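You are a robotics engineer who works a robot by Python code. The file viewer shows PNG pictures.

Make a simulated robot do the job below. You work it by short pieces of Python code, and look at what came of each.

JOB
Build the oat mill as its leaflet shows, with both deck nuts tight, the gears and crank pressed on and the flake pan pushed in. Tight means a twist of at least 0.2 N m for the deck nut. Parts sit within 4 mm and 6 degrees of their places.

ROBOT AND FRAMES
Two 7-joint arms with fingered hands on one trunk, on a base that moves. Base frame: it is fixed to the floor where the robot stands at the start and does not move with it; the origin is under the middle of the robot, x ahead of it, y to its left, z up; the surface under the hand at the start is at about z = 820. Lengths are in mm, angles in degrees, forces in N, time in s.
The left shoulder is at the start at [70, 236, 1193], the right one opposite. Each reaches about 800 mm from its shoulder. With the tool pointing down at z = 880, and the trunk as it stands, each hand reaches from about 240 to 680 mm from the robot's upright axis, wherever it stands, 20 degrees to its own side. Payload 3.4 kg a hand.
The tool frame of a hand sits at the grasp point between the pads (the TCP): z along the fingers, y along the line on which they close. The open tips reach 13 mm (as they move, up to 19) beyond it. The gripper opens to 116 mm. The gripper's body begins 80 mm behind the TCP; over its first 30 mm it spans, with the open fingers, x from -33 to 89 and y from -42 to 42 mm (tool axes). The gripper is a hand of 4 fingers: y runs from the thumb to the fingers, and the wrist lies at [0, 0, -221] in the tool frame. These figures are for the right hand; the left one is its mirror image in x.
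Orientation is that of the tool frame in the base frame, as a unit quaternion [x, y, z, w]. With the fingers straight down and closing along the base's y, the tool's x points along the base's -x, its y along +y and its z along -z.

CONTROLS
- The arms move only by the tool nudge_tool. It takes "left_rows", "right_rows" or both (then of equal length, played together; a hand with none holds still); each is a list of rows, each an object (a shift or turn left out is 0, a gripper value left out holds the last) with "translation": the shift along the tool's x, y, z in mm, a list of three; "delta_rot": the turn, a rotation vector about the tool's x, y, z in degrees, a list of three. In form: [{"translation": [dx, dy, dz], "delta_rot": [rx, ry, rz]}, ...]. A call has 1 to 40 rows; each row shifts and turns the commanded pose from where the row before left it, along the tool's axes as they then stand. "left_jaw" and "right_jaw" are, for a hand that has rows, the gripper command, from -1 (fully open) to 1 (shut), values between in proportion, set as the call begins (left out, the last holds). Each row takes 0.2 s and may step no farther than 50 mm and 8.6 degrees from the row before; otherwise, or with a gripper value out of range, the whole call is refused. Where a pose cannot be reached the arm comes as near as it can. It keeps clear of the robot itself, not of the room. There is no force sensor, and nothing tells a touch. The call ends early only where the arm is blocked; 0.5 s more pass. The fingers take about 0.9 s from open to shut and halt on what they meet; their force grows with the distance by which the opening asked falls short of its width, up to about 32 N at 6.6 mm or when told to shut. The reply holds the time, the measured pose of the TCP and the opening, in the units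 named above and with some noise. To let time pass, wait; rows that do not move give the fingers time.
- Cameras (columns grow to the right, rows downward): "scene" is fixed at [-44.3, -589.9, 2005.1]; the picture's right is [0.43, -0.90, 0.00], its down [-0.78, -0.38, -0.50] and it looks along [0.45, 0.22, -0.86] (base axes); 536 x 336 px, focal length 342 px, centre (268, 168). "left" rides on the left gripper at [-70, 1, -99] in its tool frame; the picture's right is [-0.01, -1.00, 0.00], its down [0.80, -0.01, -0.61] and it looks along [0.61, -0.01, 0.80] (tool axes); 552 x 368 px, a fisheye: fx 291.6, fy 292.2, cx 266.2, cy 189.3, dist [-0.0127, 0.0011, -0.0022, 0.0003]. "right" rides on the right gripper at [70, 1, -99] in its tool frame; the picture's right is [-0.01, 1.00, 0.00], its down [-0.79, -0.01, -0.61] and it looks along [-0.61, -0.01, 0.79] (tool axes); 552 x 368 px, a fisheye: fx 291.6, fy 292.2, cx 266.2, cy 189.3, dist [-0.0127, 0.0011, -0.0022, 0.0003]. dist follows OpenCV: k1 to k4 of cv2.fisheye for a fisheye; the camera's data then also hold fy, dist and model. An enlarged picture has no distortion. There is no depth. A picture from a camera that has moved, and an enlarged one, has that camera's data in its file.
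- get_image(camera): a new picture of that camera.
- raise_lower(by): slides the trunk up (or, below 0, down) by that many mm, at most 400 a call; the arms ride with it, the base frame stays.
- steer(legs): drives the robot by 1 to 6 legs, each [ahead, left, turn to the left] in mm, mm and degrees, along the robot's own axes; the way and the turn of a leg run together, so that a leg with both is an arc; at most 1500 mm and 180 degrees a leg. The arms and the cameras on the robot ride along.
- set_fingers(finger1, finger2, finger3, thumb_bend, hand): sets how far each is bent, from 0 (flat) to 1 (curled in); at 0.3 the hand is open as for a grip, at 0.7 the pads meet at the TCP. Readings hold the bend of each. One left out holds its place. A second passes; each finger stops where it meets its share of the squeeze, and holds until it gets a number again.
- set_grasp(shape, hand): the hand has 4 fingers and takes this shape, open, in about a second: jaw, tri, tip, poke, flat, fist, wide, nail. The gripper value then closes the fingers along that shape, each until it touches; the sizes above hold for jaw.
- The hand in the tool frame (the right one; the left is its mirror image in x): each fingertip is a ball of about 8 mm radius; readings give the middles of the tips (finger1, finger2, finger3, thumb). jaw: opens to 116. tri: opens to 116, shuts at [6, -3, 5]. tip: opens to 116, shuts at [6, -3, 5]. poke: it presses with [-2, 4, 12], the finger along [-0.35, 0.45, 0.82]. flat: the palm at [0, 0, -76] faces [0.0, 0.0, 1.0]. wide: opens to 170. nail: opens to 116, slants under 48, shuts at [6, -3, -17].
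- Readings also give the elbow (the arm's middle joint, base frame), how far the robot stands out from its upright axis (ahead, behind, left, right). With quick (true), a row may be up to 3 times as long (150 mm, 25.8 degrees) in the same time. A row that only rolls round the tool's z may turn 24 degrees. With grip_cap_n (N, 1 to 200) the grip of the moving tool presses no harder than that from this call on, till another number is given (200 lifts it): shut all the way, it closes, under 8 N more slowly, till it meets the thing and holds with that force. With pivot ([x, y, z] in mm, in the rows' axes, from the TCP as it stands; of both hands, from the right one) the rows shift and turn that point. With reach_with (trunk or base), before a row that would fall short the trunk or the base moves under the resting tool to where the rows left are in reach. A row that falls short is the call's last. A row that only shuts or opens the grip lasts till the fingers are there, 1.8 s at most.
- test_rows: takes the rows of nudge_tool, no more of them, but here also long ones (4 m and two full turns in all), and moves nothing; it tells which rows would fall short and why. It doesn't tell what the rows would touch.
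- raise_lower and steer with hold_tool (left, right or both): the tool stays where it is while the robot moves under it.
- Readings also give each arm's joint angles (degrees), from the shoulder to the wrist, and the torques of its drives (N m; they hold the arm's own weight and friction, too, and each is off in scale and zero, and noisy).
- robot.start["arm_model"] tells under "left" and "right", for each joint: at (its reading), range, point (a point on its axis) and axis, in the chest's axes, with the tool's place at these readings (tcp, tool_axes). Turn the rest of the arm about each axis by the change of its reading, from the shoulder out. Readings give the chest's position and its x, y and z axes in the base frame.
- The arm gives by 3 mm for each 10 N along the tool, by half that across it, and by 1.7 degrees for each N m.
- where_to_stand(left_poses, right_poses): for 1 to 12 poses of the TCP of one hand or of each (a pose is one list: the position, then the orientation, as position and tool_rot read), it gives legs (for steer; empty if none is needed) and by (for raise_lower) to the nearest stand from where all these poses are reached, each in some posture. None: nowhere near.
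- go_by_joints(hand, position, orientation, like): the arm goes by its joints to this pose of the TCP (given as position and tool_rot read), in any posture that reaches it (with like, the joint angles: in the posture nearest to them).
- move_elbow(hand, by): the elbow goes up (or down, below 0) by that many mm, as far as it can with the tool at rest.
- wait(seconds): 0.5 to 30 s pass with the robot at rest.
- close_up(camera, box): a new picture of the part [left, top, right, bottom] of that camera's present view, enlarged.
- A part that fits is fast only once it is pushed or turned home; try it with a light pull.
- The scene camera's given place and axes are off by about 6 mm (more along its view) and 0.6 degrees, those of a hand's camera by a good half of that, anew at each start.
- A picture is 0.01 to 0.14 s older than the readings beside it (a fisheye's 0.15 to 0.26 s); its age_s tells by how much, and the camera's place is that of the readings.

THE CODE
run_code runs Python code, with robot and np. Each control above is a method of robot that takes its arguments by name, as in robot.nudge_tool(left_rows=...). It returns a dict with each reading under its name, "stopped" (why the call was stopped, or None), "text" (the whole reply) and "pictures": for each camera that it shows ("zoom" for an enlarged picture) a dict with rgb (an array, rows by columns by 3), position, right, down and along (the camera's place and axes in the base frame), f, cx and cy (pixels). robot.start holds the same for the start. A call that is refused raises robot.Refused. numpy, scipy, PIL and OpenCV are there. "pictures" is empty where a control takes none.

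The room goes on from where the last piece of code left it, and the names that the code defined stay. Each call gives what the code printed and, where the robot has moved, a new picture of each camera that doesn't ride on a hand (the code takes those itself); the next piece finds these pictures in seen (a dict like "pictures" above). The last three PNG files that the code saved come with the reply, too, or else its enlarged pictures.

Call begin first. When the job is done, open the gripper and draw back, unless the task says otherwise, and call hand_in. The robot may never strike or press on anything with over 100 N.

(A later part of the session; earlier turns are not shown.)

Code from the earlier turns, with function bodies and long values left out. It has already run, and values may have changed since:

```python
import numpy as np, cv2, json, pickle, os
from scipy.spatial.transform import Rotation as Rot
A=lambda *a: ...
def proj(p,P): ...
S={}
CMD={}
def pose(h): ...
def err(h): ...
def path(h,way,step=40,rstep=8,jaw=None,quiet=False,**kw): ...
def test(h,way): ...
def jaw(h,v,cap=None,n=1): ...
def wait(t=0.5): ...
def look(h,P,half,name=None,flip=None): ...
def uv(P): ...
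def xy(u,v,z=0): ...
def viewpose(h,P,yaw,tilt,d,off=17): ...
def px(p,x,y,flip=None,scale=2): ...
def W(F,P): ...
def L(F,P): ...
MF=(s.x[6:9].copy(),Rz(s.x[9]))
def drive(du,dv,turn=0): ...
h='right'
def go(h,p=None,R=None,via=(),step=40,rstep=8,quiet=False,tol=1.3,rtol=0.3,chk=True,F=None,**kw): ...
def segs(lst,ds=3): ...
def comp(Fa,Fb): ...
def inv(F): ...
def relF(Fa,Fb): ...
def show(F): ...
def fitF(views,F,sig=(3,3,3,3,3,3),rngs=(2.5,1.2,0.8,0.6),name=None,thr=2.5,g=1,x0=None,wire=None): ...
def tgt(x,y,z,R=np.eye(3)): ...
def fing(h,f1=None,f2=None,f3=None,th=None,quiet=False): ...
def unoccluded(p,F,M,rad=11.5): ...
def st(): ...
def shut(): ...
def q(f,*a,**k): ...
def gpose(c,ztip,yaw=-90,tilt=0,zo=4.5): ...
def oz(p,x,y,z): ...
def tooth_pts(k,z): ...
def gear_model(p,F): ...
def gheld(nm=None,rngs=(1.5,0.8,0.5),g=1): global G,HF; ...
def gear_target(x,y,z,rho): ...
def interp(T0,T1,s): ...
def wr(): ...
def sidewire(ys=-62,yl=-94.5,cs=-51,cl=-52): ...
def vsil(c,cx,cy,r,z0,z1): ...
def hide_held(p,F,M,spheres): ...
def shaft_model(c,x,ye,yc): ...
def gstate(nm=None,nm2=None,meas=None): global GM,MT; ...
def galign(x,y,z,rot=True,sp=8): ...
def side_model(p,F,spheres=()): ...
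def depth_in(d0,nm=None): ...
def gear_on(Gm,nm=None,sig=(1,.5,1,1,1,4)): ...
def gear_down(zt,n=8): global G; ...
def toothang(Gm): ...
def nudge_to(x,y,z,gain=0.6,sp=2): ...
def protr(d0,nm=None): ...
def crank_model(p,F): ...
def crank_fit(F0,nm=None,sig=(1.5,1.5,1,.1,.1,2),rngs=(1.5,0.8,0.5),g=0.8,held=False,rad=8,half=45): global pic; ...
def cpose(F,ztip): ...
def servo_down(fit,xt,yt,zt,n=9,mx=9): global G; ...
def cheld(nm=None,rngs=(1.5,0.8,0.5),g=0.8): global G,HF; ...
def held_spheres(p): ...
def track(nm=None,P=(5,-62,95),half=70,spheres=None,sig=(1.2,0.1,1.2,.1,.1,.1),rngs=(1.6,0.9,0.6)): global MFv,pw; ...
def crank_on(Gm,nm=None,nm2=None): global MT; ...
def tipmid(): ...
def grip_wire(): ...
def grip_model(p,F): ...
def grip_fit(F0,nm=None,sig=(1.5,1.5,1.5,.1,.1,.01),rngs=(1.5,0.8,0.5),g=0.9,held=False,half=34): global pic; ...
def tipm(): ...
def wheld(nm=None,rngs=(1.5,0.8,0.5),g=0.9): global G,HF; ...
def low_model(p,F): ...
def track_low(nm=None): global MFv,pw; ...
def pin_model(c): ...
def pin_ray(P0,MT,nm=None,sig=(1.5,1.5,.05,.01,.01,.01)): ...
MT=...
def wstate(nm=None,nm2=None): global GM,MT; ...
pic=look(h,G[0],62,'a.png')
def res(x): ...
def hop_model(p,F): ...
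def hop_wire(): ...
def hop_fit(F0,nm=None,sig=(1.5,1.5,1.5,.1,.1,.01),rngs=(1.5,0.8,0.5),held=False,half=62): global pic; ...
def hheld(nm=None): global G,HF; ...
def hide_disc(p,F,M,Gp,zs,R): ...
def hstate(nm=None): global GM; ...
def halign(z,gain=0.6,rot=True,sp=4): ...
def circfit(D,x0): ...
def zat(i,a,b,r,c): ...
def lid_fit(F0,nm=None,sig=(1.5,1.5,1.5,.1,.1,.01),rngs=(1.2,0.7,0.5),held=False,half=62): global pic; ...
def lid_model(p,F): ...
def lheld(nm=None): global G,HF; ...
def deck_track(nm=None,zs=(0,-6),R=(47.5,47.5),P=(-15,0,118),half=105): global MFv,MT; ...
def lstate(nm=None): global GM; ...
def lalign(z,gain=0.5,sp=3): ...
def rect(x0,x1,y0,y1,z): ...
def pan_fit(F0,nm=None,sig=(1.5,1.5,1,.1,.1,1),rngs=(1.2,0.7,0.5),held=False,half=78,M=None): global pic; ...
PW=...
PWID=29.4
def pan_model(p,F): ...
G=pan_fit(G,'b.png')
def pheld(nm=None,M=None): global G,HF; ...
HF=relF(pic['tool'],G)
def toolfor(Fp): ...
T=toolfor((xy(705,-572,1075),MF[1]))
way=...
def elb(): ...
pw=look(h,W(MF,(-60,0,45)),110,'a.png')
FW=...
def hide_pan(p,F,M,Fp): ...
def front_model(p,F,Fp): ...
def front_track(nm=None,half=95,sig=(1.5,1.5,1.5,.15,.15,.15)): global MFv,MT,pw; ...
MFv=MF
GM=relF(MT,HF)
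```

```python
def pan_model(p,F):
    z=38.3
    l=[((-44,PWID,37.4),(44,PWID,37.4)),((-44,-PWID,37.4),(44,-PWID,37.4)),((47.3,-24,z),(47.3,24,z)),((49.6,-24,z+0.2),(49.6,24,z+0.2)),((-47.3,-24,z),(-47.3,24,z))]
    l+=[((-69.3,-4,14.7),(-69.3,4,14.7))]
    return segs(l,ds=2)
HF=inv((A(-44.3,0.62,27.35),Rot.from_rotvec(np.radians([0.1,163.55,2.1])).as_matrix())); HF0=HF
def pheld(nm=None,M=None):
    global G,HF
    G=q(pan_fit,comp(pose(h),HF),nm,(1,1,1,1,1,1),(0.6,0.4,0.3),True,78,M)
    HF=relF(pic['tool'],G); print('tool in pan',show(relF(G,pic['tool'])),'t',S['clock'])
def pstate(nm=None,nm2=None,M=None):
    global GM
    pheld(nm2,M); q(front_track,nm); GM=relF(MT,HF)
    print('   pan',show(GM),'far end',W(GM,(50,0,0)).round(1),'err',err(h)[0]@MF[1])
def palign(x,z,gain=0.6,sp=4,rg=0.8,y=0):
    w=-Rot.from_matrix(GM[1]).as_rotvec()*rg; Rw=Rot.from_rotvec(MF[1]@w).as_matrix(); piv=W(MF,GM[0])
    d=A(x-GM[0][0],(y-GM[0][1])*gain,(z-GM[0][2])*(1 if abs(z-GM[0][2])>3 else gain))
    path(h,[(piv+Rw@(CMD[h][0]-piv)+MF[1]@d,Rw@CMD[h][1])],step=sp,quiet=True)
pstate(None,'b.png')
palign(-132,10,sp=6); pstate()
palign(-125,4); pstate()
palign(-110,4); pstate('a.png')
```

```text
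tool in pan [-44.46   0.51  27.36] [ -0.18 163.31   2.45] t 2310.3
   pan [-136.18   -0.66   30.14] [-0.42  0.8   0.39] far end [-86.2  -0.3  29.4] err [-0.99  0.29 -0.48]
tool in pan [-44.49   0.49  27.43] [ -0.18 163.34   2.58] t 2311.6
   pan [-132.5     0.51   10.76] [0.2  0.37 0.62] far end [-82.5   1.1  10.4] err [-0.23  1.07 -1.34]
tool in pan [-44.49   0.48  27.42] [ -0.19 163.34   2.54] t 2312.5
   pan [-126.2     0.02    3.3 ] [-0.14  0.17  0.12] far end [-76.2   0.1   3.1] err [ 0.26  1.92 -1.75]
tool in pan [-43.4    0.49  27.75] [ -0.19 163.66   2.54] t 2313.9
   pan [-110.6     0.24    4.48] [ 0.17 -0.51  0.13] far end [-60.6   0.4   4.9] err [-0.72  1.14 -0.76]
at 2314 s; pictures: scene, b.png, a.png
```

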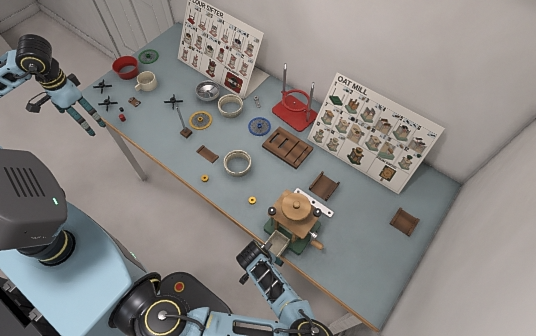

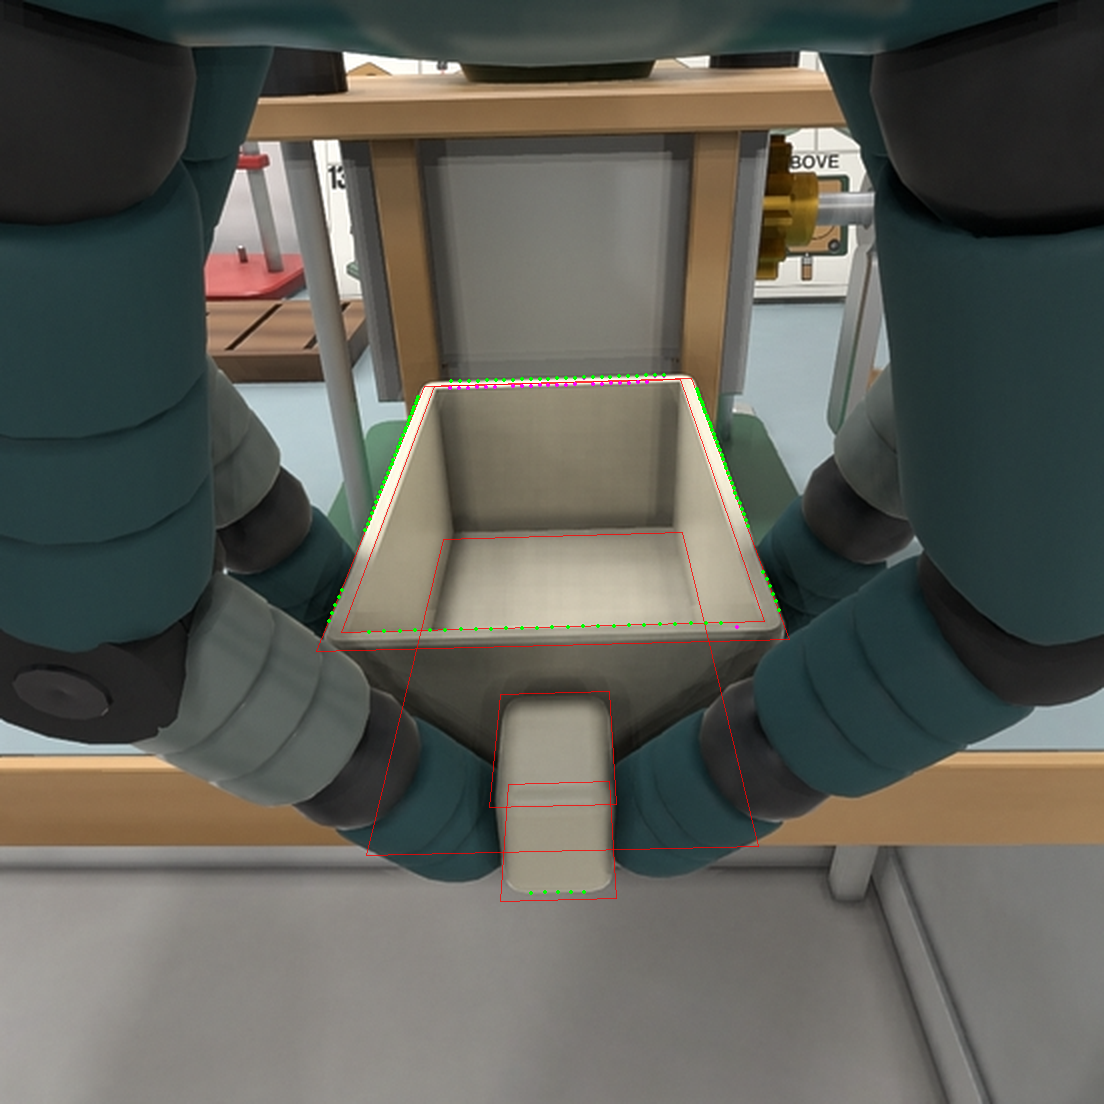

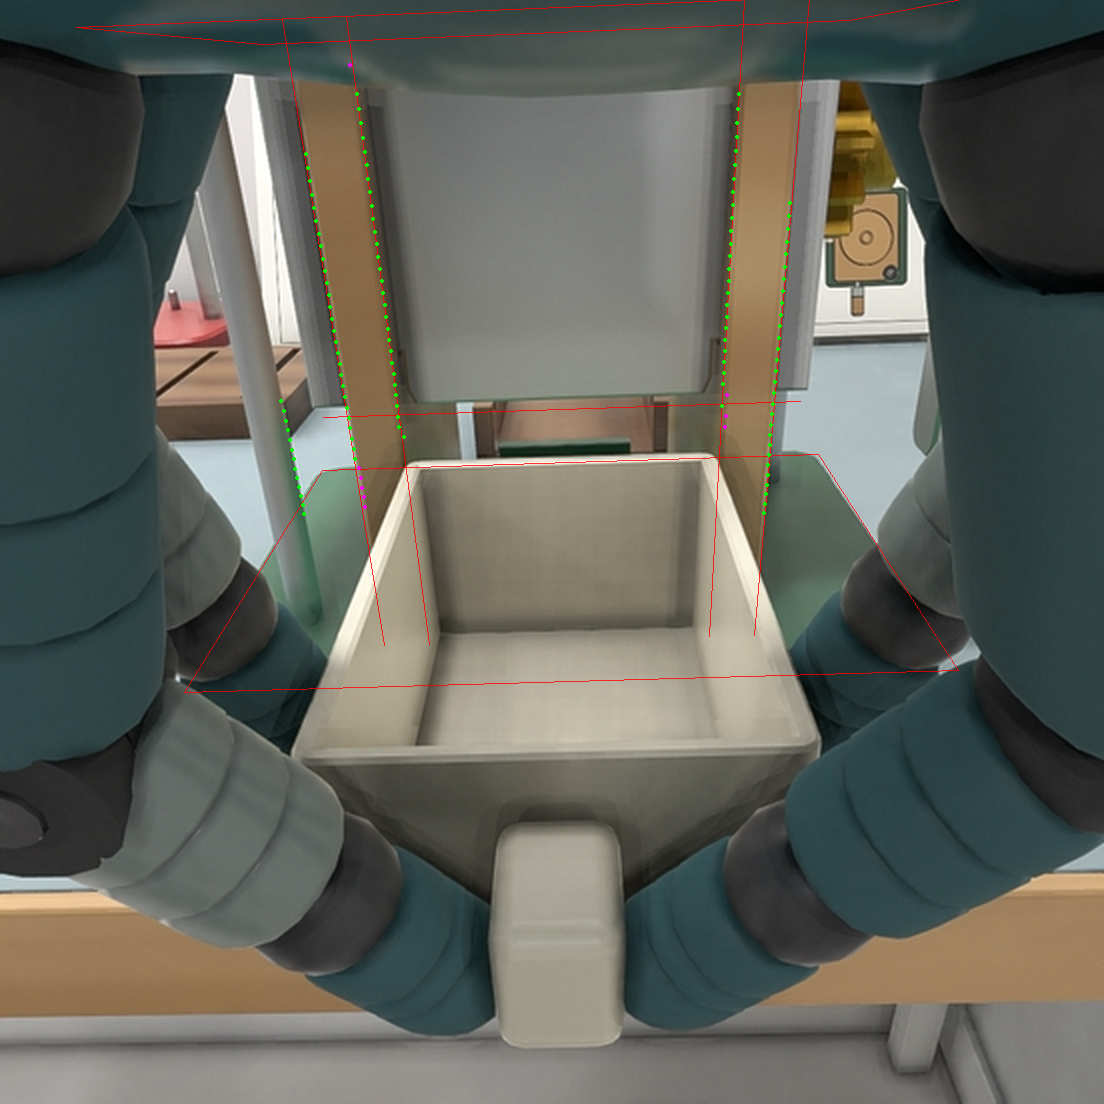

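```python
def onx(p,a,b,x):
    o,d=px(p,a,b)[:2] if False else (None,None)
    P1=L(MFv,oz(p,a,b,850)); P0=L(MFv,p['position']); t=(x-P0[0])/(P1[0]-P0[0]); return P0+(P1-P0)*t
print(onx(pw,450,401,-42.5),onx(pw,680,394,-42.5)); GZ=(onx(pw,450,401,-42.5)[2]+onx(pw,680,394,-42.5)[2])/2
def front_model(p,F,Fp):
    c=L(F,p['position'])
    s=[((-51.3,y,3),(-51.3,y,105)) for y in(-41,-31,31,41)]+[((-42.5,-26,GZ),(-42.5,26,GZ))]+vsil(c,-42,60,4,6,104)
    P,T=unoccluded(p,F,segs(s,ds=2.0),rad=14)
    Q=L(p['tool'],W(F,P))-A(70,1,-99); k=Q[:,2]/np.maximum(-Q[:,0],1e-3)>0.62   # not behind the palm
    return hide_pan(p,F,(P[k],T[k]),Fp)
HF=inv((A(-44.45,0.5,27.4),Rot.from_rotvec(np.radians([-0.18,163.4,2.5])).as_matrix()))
pheld_old=pheld
for x in (-104,-99,-93,-85,-75):
    palign(x,3,gain=0.5,sp=3,rg=0.4); pstate('a.png')
    if abs(err(h)[0]@MF[1][:,0])>2.8: break
```

```text
[-42.5   22.1   49.37] [-42.5  -23.87  49.22]
tool in pan [-43.31   0.45  27.67] [ -0.18 164.07   2.75] t 2314.8
   pan [-104.08    1.11    3.4 ] [ 0.09 -0.8  -0.03] far end [-54.1   1.1   4.1] err [-0.43  1.51 -0.88]
tool in pan [-43.18   0.43  27.57] [ -0.04 164.1    2.38] t 2315.7
   pan [-98.77   0.5    3.6 ] [ 0.07 -0.45  0.16] far end [-48.8   0.6   4. ] err [-0.93  0.89 -1.12]
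tool in pan [-42.98   0.45  27.49] [ -0.05 163.86   2.35] t 2316.5
   pan [-93.13   0.25   4.33] [ 0.15 -0.11  0.1 ] far end [-43.1   0.3   4.4] err [ 0.34  1.72 -1.66]
tool in pan [-43.14   0.43  27.58] [ -0.06 163.93   2.36] t 2317.4
   pan [-85.31  -0.02   4.4 ] [ 0.02 -0.06 -0.37] far end [-35.3  -0.3   4.5] err [-0.48  1.87 -0.53]
tool in pan [-43.62   0.39  27.75] [  0.   164.94   2.24] t 2319.2
   pan [-74.27   0.33   3.73] [ 0.18 -1.14  0.16] far end [-24.3   0.5   4.7] err [-1.27  0.77 -1.15]
at 2319 s; pictures: scene, a.png
```

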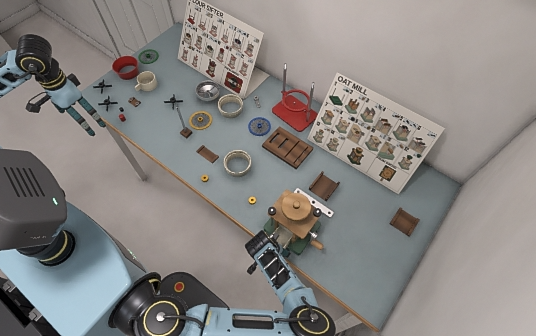

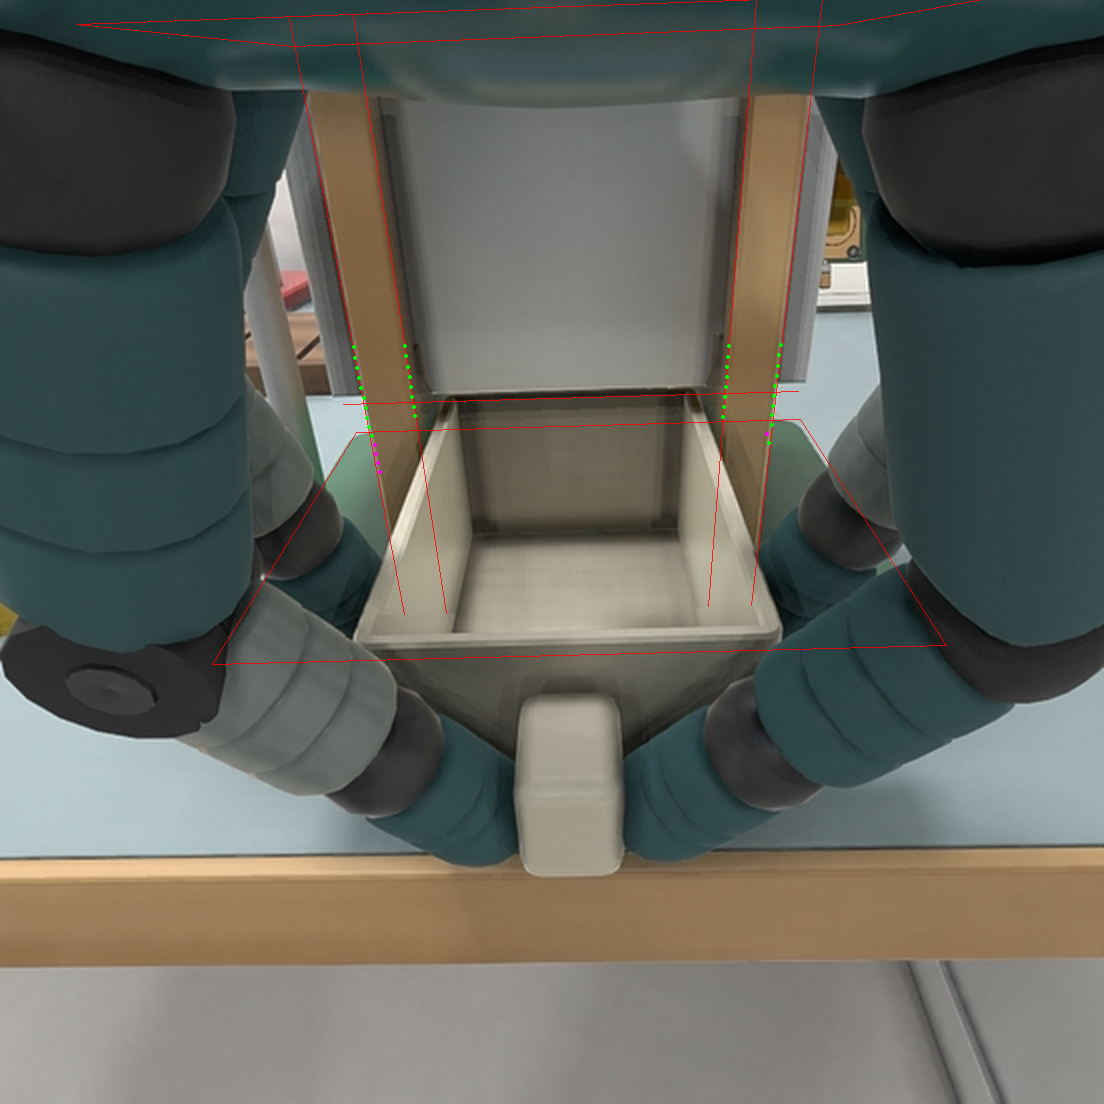

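```python
HF=inv((A(-44.0,0.45,27.5),Rot.from_rotvec(np.radians([-0.1,163.6,2.4])).as_matrix()))
def pnow(): 
    g=relF(MFv,comp(pose(h),HF)); print('pan',show(g),'err',err(h)[0]@MF[1]); return g
g=pnow()
for x in (-64,-53,-43):
    d=A(x-g[0][0],-g[0][1]*0.4,(2.0-g[0][2])*0.5); path(h,[(CMD[h][0]+MF[1]@d,None)],step=3,quiet=True); g=pnow()
    if abs(err(h)[0]@MF[1][:,0])>2.8: break
pw=look(h,W(MF,(-60,0,35)),80,'a.png')
```

```text
pan [-74.64  -0.11   2.43] [0.17 0.18 0.04] err [-1.27  0.77 -1.15]
pan [-65.41   0.27   2.07] [0.17 0.18 0.04] err [-2.67  0.99 -1.23]
pan [-52.29   0.67   2.88] [0.17 0.18 0.04] err [-1.97  1.34 -0.3 ]
pan [-44.43   2.32   3.42] [0.27 0.19 0.17] err [-3.38  3.03  0.74]
at 2323 s; pictures: scene, a.png
```

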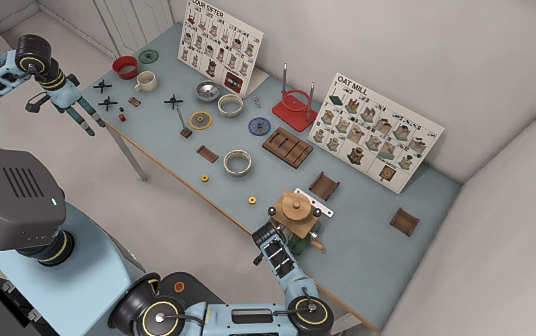

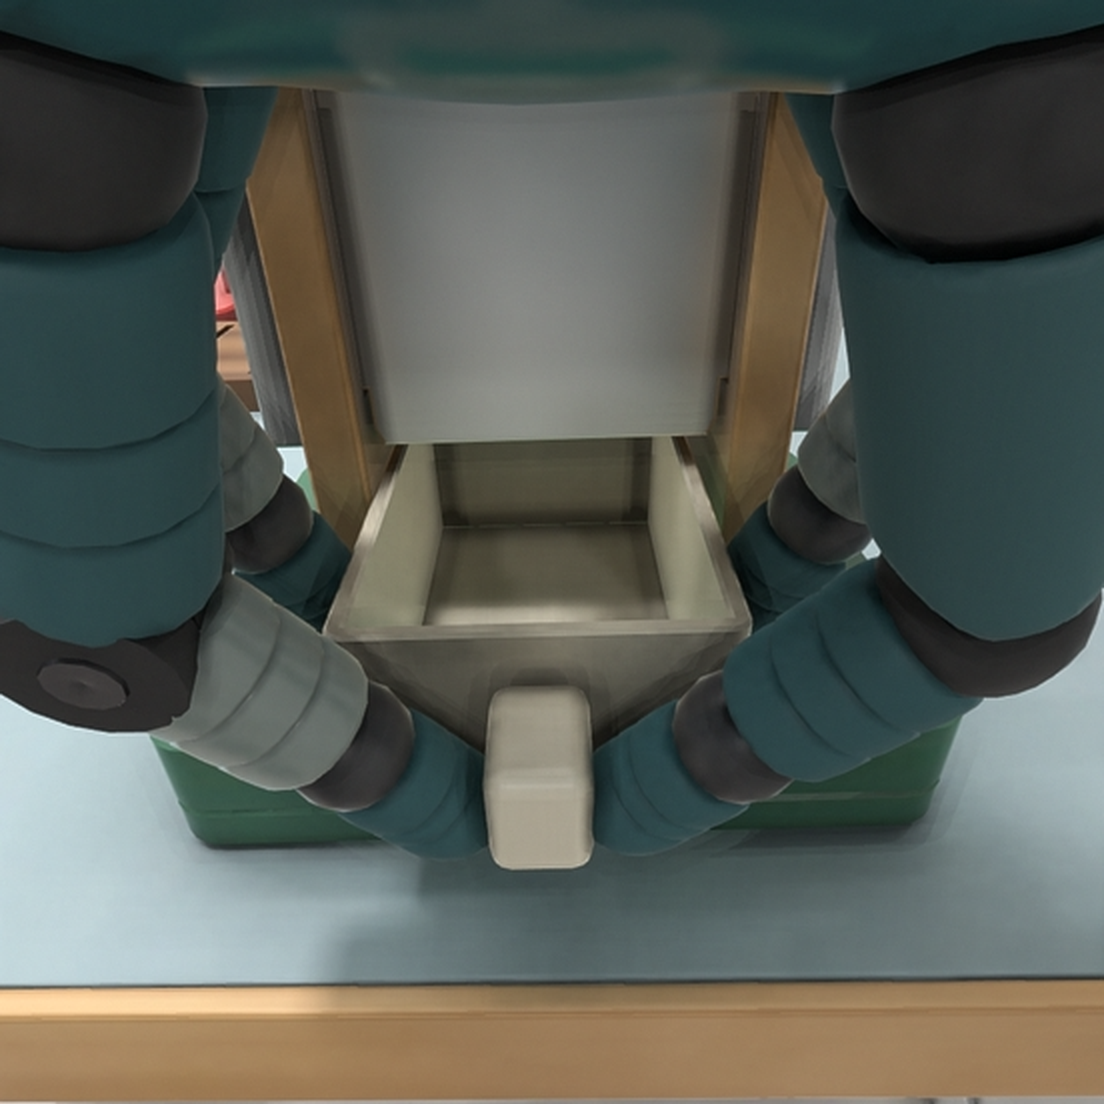

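```python
path(h,[(CMD[h][0]+MF[1]@A(-1,-0.5,-2.5),None)],step=2,quiet=True); g=pnow()
path(h,[(CMD[h][0]+MF[1]@A(0,0,-1.5),None)],step=2,quiet=True); g=pnow()
fing(h,f1=0.6,f2=0.46,f3=0.46,th=0.6)
path(h,[(CMD[h][0]+MF[1]@A(-62,0,3),None)],step=7,quiet=True); st()
pw=look(h,W(MF,(-60,0,35)),80,'a.png')
```

```text
pan [-44.27   1.98   1.  ] [ 0.18 -0.05  0.16] err [-2.32  3.23  0.64]
pan [-44.3   2.    0.5] [ 0.2  -0.04  0.04] err [-2.34  3.33  1.64]
right bend [0.6, 0.46, 0.46, 0.6] tips [[18.7, 21.9, 4.8], [-19.4, 43.9, 3.8], [-19.0, -42.6, 3.8], [19.3, -22.6, 5.0]] gap 30.3
at [-150.86    0.76   26.11] err [-2.42  1.39 -0.66] rot [-0.15 -0.24  0.41] q7 -10.3 tq7 0.15 gap 30.3
at 2327 s; pictures: scene, a.png
```

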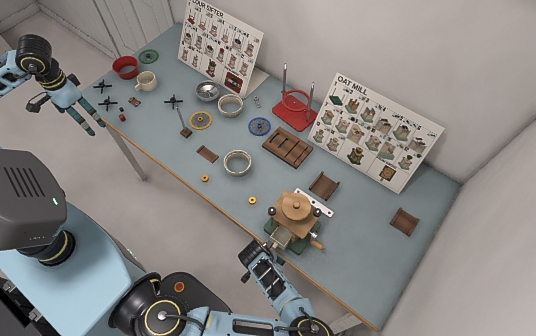

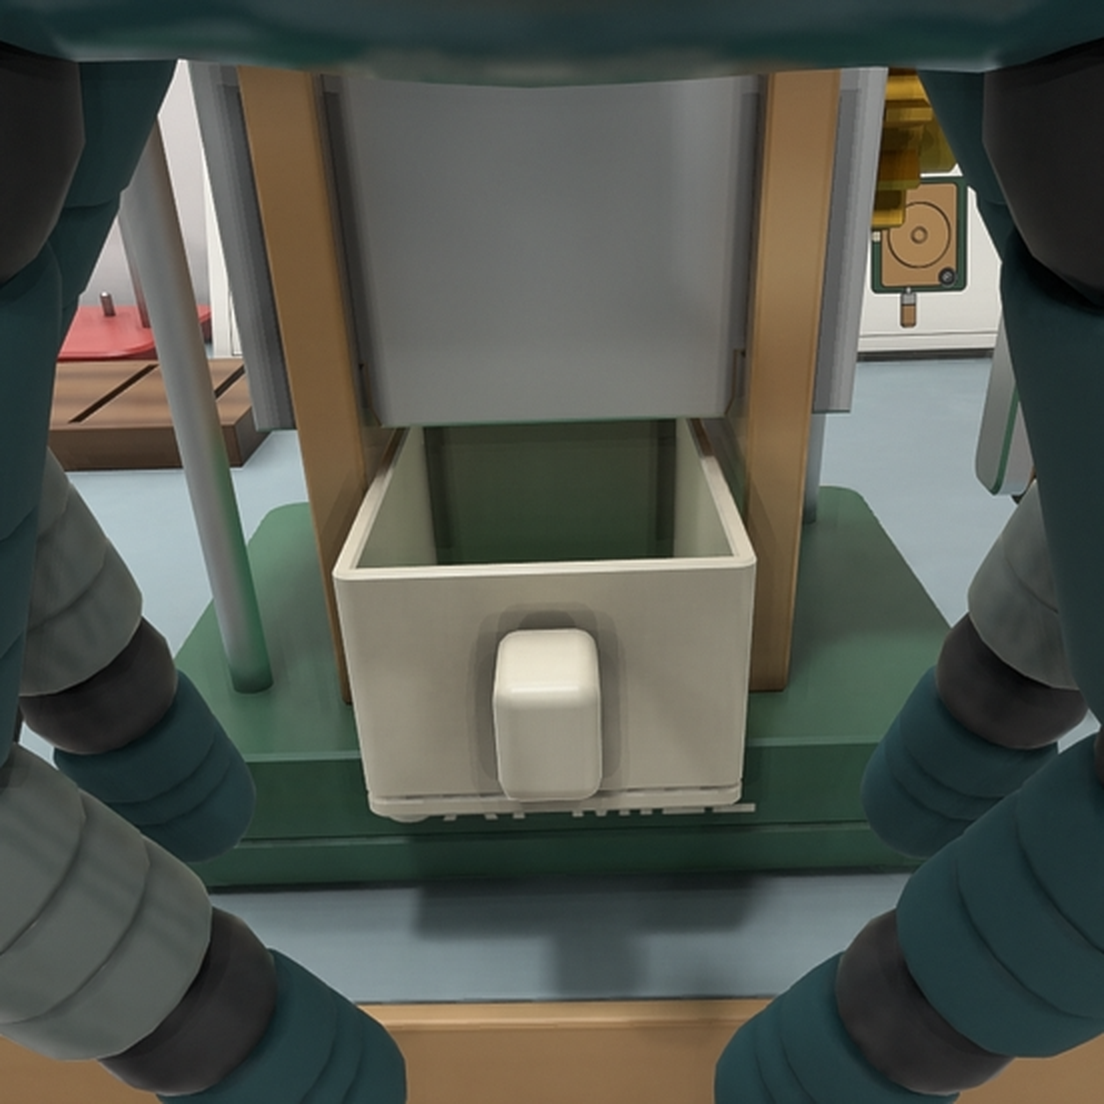

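```python
path(h,[(CMD[h][0]+MF[1]@A(-3,0,-5),None)],step=3,quiet=True)
fing(h,f1=0.45,f2=0.70,f3=0.70,th=0.45); st()
pw=look(h,W(MF,(-80,0,30)),80,'a.png')
e0=err(h)[0]@MF[1]
for i in range(4):
    cur=L(MF,pose(h)[0]); path(h,[(CMD[h][0]+MF[1]@A(11,-(cur[1]+0.3)*0.4,(20.8-cur[2])*0.4),None)],step=3,quiet=True); st()
    if err(h)[0]@MF[1][:,0]<-4.5: break
pw=look(h,W(MF,(-60,0,30)),80,'b.png')
```

```text
right bend [0.45, 0.69, 0.69, 0.45] tips [[18.5, 44.0, 5.5], [-18.7, 8.8, 4.9], [-19.5, -9.9, 4.7], [19.0, -43.9, 4.1]] gap 72.7
at [-152.88    0.14   20.11] err [-1.44  0.77 -1.66] rot [-0.06 -0.26  0.54] q7 -9.6 tq7 0.16 gap 72.7
at [-140.72   -0.42   20.61] err [-0.28  0.38 -1.44] rot [-0.06 -0.26  0.54] q7 -11.2 tq7 0.14 gap 72.7
at [-131.56   -0.27   20.41] err [-2.12  0.48 -1.71] rot [-0.15 -0.24  0.41] q7 -11.8 tq7 0.12 gap 72.7
at [-120.31    1.12   19.41] err [-1.87  1.89 -2.86] rot [-0.15 -0.24  0.41] q7 -13.1 tq7 0.16 gap 72.7
at [-109.75   -0.08   22.11] err [-2.31  1.26 -0.72] rot [-0.06 -0.26  0.54] q7 -14.7 tq7 0.13 gap 72.7
at 2334 s; pictures: scene, a.png, b.png
```

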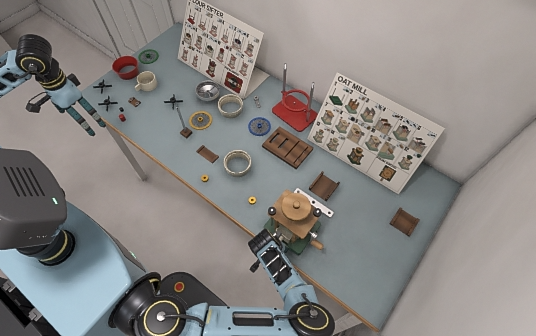

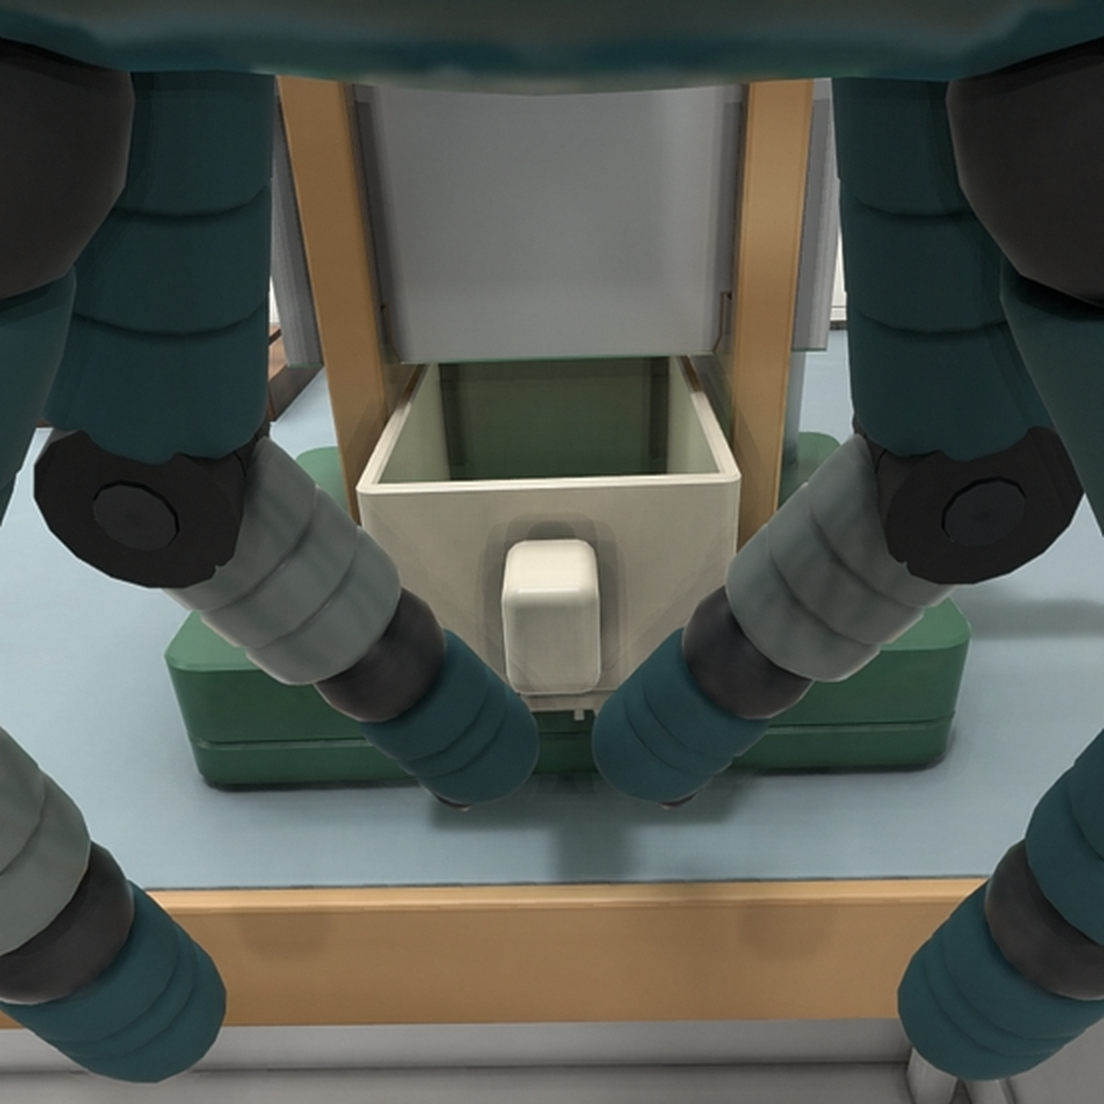

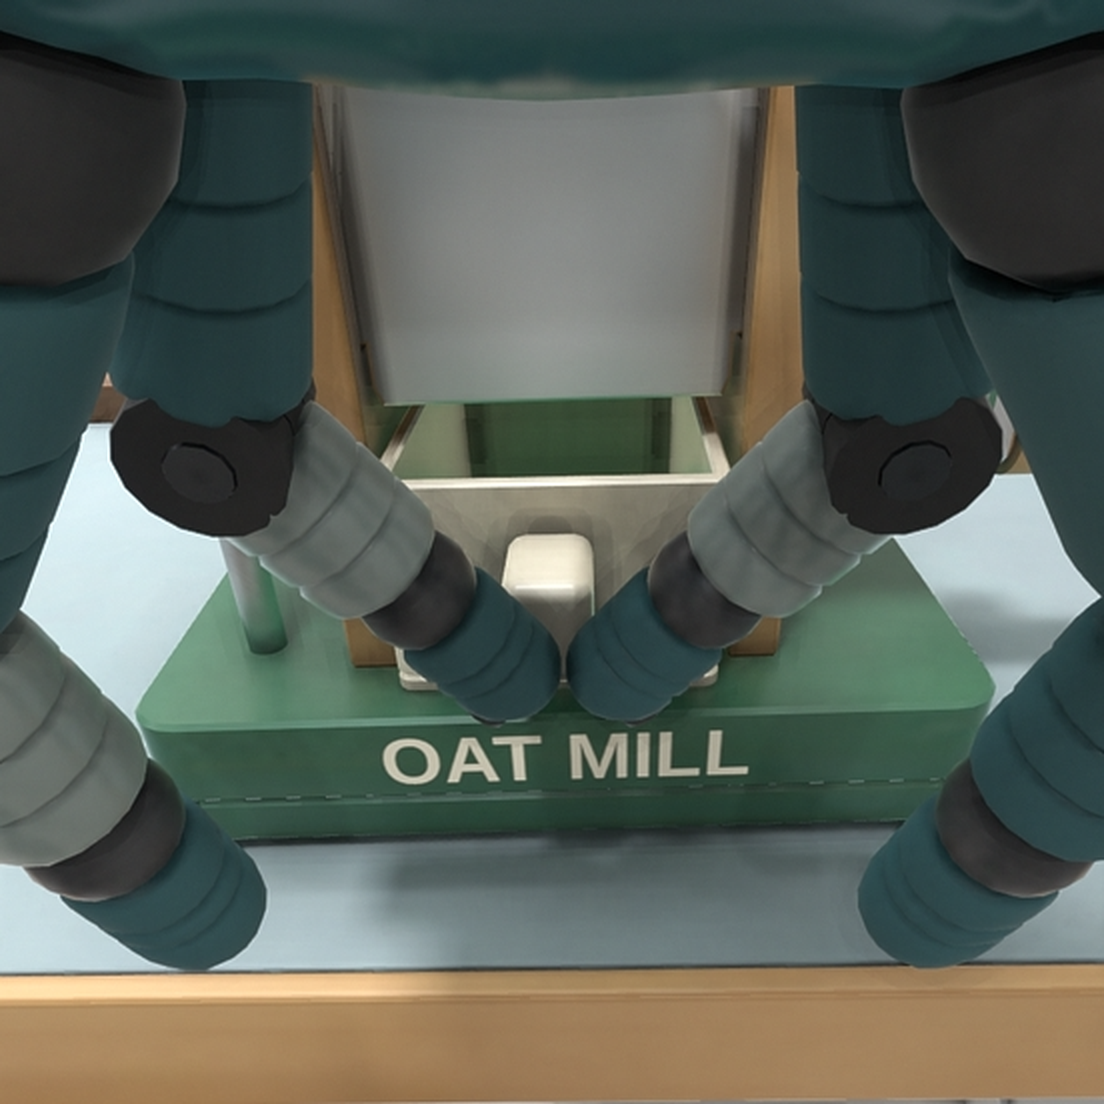

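```python
for i in range(9):
    cur=L(MF,pose(h)[0]); path(h,[(CMD[h][0]+MF[1]@A(3,-(cur[1]+0.3)*0.2,0),None)],step=2,quiet=True); st()
    if err(h)[0]@MF[1][:,0]<-4.6: break
wait(0.5); st(); print(S['right_fingertips'])
pw=look(h,W(MF,(-60,0,30)),80,'a.png')
```

```text
at [-105.65   -0.66   21.01] err [-1.21  0.72 -1.82] rot [-0.06 -0.26  0.54] q7 -15.1 tq7 0.13 gap 72.7
at [-102.06   -0.74   21.51] err [-0.62  0.57 -1.32] rot [-0.15 -0.24  0.41] q7 -15.5 tq7 0.13 gap 72.7
at [-100.14   -0.65   22.01] err [-1.7   0.57 -0.82] rot [-0.15 -0.24  0.41] q7 -15.9 tq7 0.13 gap 72.7
at [-97.46   0.72  21.91] err [-2.02  1.87 -0.92] rot [-0.06 -0.26  0.54] q7 -16.1 tq7 0.17 gap 72.7
at [-96.59  -0.53  19.91] err [-4.15  0.82 -2.92] rot [-0.06 -0.26  0.54] q7 -16.5 tq7 0.12 gap 72.7
at [-94.45  -1.52  21.31] err [-5.01 -0.22 -1.52] rot [0.01 0.08 0.32] q7 -17.2 tq7 0.19 gap 72.7
at [-94.8   -1.29  21.61] err [-5.36  0.02 -1.22] rot [-0.13  0.1   0.52] q7 -17.2 tq7 0.23 gap 72.7
[[18.5, 44.0, 5.5], [-19.4, 6.3, 6.0], [-18.8, -9.0, 4.9], [19.0, -43.9, 4.1]]
at 2339 s; pictures: scene, a.png
```

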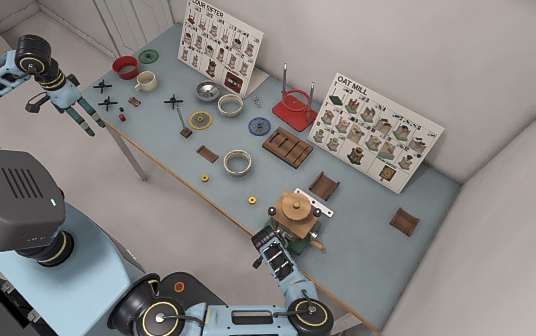

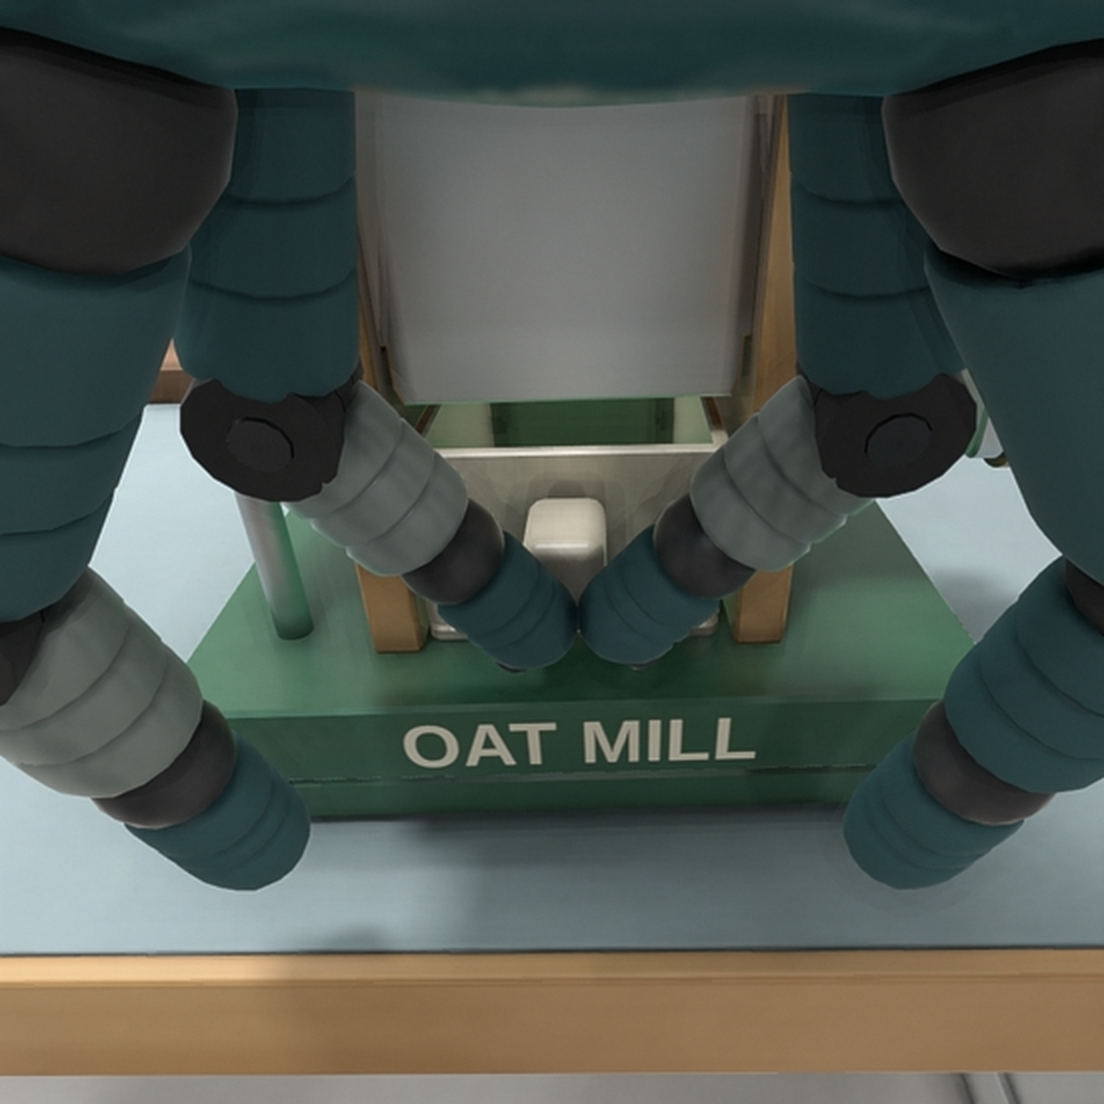

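```python
path(h,[(CMD[h][0]+MF[1]@A(-12,0,0),None)],step=4,quiet=True)
path(h,[(CMD[h][0]+MF[1]@A(-45,0,12),None)],step=10,quiet=True)
jaw(h,-1,cap=200)
p=look(h,W(MF,(-55,0,25)),85)
s=[((-51.3,y,3),(-51.3,y,70)) for y in(-41,-31,31,41)]+[((-42.5,-26,GZ),(-42.5,26,GZ)),((-69.5,-66,-0.5),(-69.5,66,-0.5)),((-52,-40,0),(-52,-32,0)),((-52,40,0),(-52,32,0))]+vsil(L(MF,p['position']),-42,60,4,6,70)
MFv=fitF([(p,unoccluded(p,MF,segs(s,ds=2.0),rad=14))],MF,sig=(1.5,1.5,1.5,.15,.15,.15),rngs=(1.8,0.9,0.6),name=None); print(show(relF(MF,MFv)))
l=[((-50,-25,0.2),(-50,-9,0.2)),((-50,9,0.2),(-50,25,0.2)),((-47.3,-24,38.3),(-47.3,24,38.3)),((-68,6.9,17),(-68,6.9,27)),((-68,-6.9,17),(-68,-6.9,27)),((-69.3,-4,14.7),(-69.3,4,14.7)),((-48,29.2,5),(-48,29.2,34)),((-48,-29.2,5),(-48,-29.2,34))]
Pv=fitF([(p,segs(l,ds=2))],comp(MFv,(A(1,0,0),np.eye(3))),sig=(2,1.5,.1,.1,.1,.5),rngs=(1.2,0.7,0.5),name='a.png',wire=PW); print('pan in mill',show(relF(MFv,Pv)))
```

```text
right gap 115.7 tips [[18.1, 65.1, 4.1], [-18.6, 64.4, 5.2], [-18.9, -63.6, 5.0], [17.5, -66.4, 4.8]]
fit [-0.7  -0.59  0.54 -0.1  -0.07 -0.24] sd [0.14 0.09 0.13 0.05 0.13 0.09] inl 237 / 301
[-0.7  -0.59  0.54] [-0.1  -0.07 -0.24]
fit [ 2.64  0.15 -0.21  0.02 -0.25 -1.66] sd [0.22 0.21 0.09 0.09 0.08 0.21] inl 81 / 90
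pan in mill [ 3.64  0.15 -0.21] [ 0.02 -0.25 -1.66]
at 2343 s; pictures: scene, a.png
```

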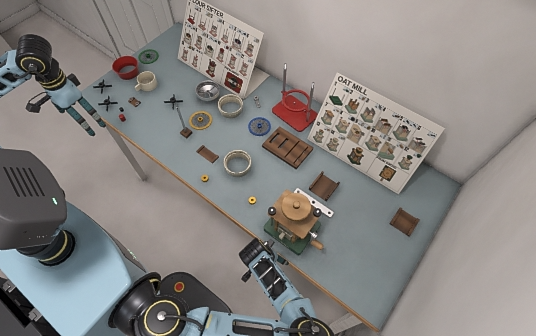

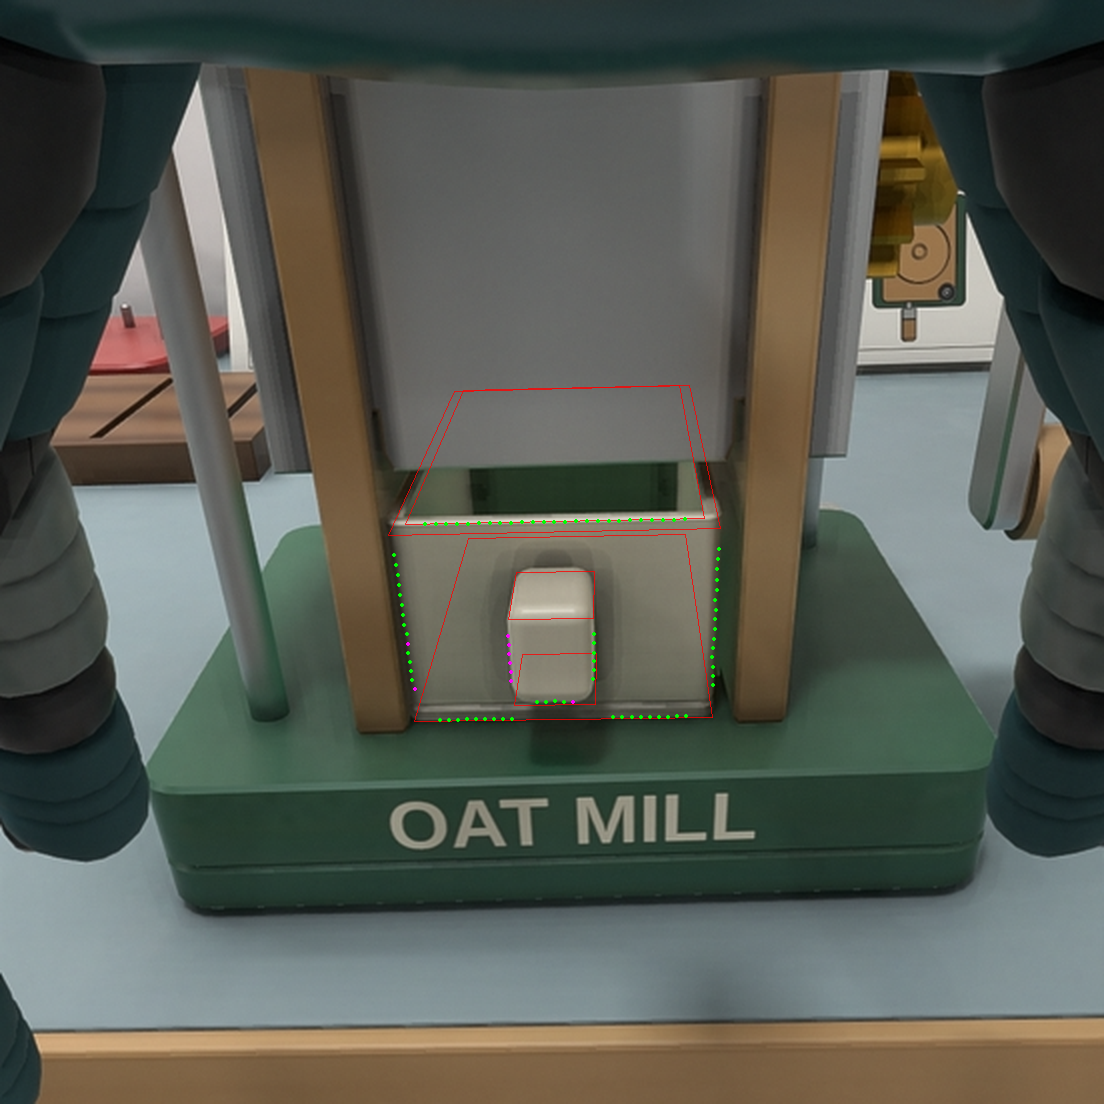

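```python
path(h,[(CMD[h][0]+MF[1]@A(-10,0,30),None)],step=12,quiet=True)
V=[]
for sp,nm in (((0,0,230),'a.png'),((-55,35,250),'b.png')):
    P=W(MF,(-62,0,20)); pp,R=viewpose(h,P,*sp)
    if sp[1]==0: pp=W(MF,(-125,0,150))
    print(L(MF,pp),L(MF,pp+R@A(70,1,-99)))
    go(h,pp,R,step=20); V.append(look(h,P,60,nm)); print(elb())
```

```text
[-125.   -0.  150.] [-194.99    1.47  249.  ]
right at [ 342.82 -401.29  999.8 ] err [-1.01 -0.46 -0.39] rot [0.13 0.1  0.18] gap 115.5 q [  92   63 -109  118   82  -74  -34] elb [ 159. -631. 1306.]
[ 158.76 -631.49 1306.  ]
[-113.91   76.36  120.03] [-177.92  170.85  160.97]
right at [ 352.78 -322.6   968.4 ] err [-1.63  1.79 -1.81] rot [-0.26  0.3   0.07] gap 115.5 q [  81   28 -111  114   53 -100   57] elb [ 257. -505. 1259.]
[ 257.07 -505.29 1258.8 ]
at 2352 s; pictures: scene, a.png, b.png
```

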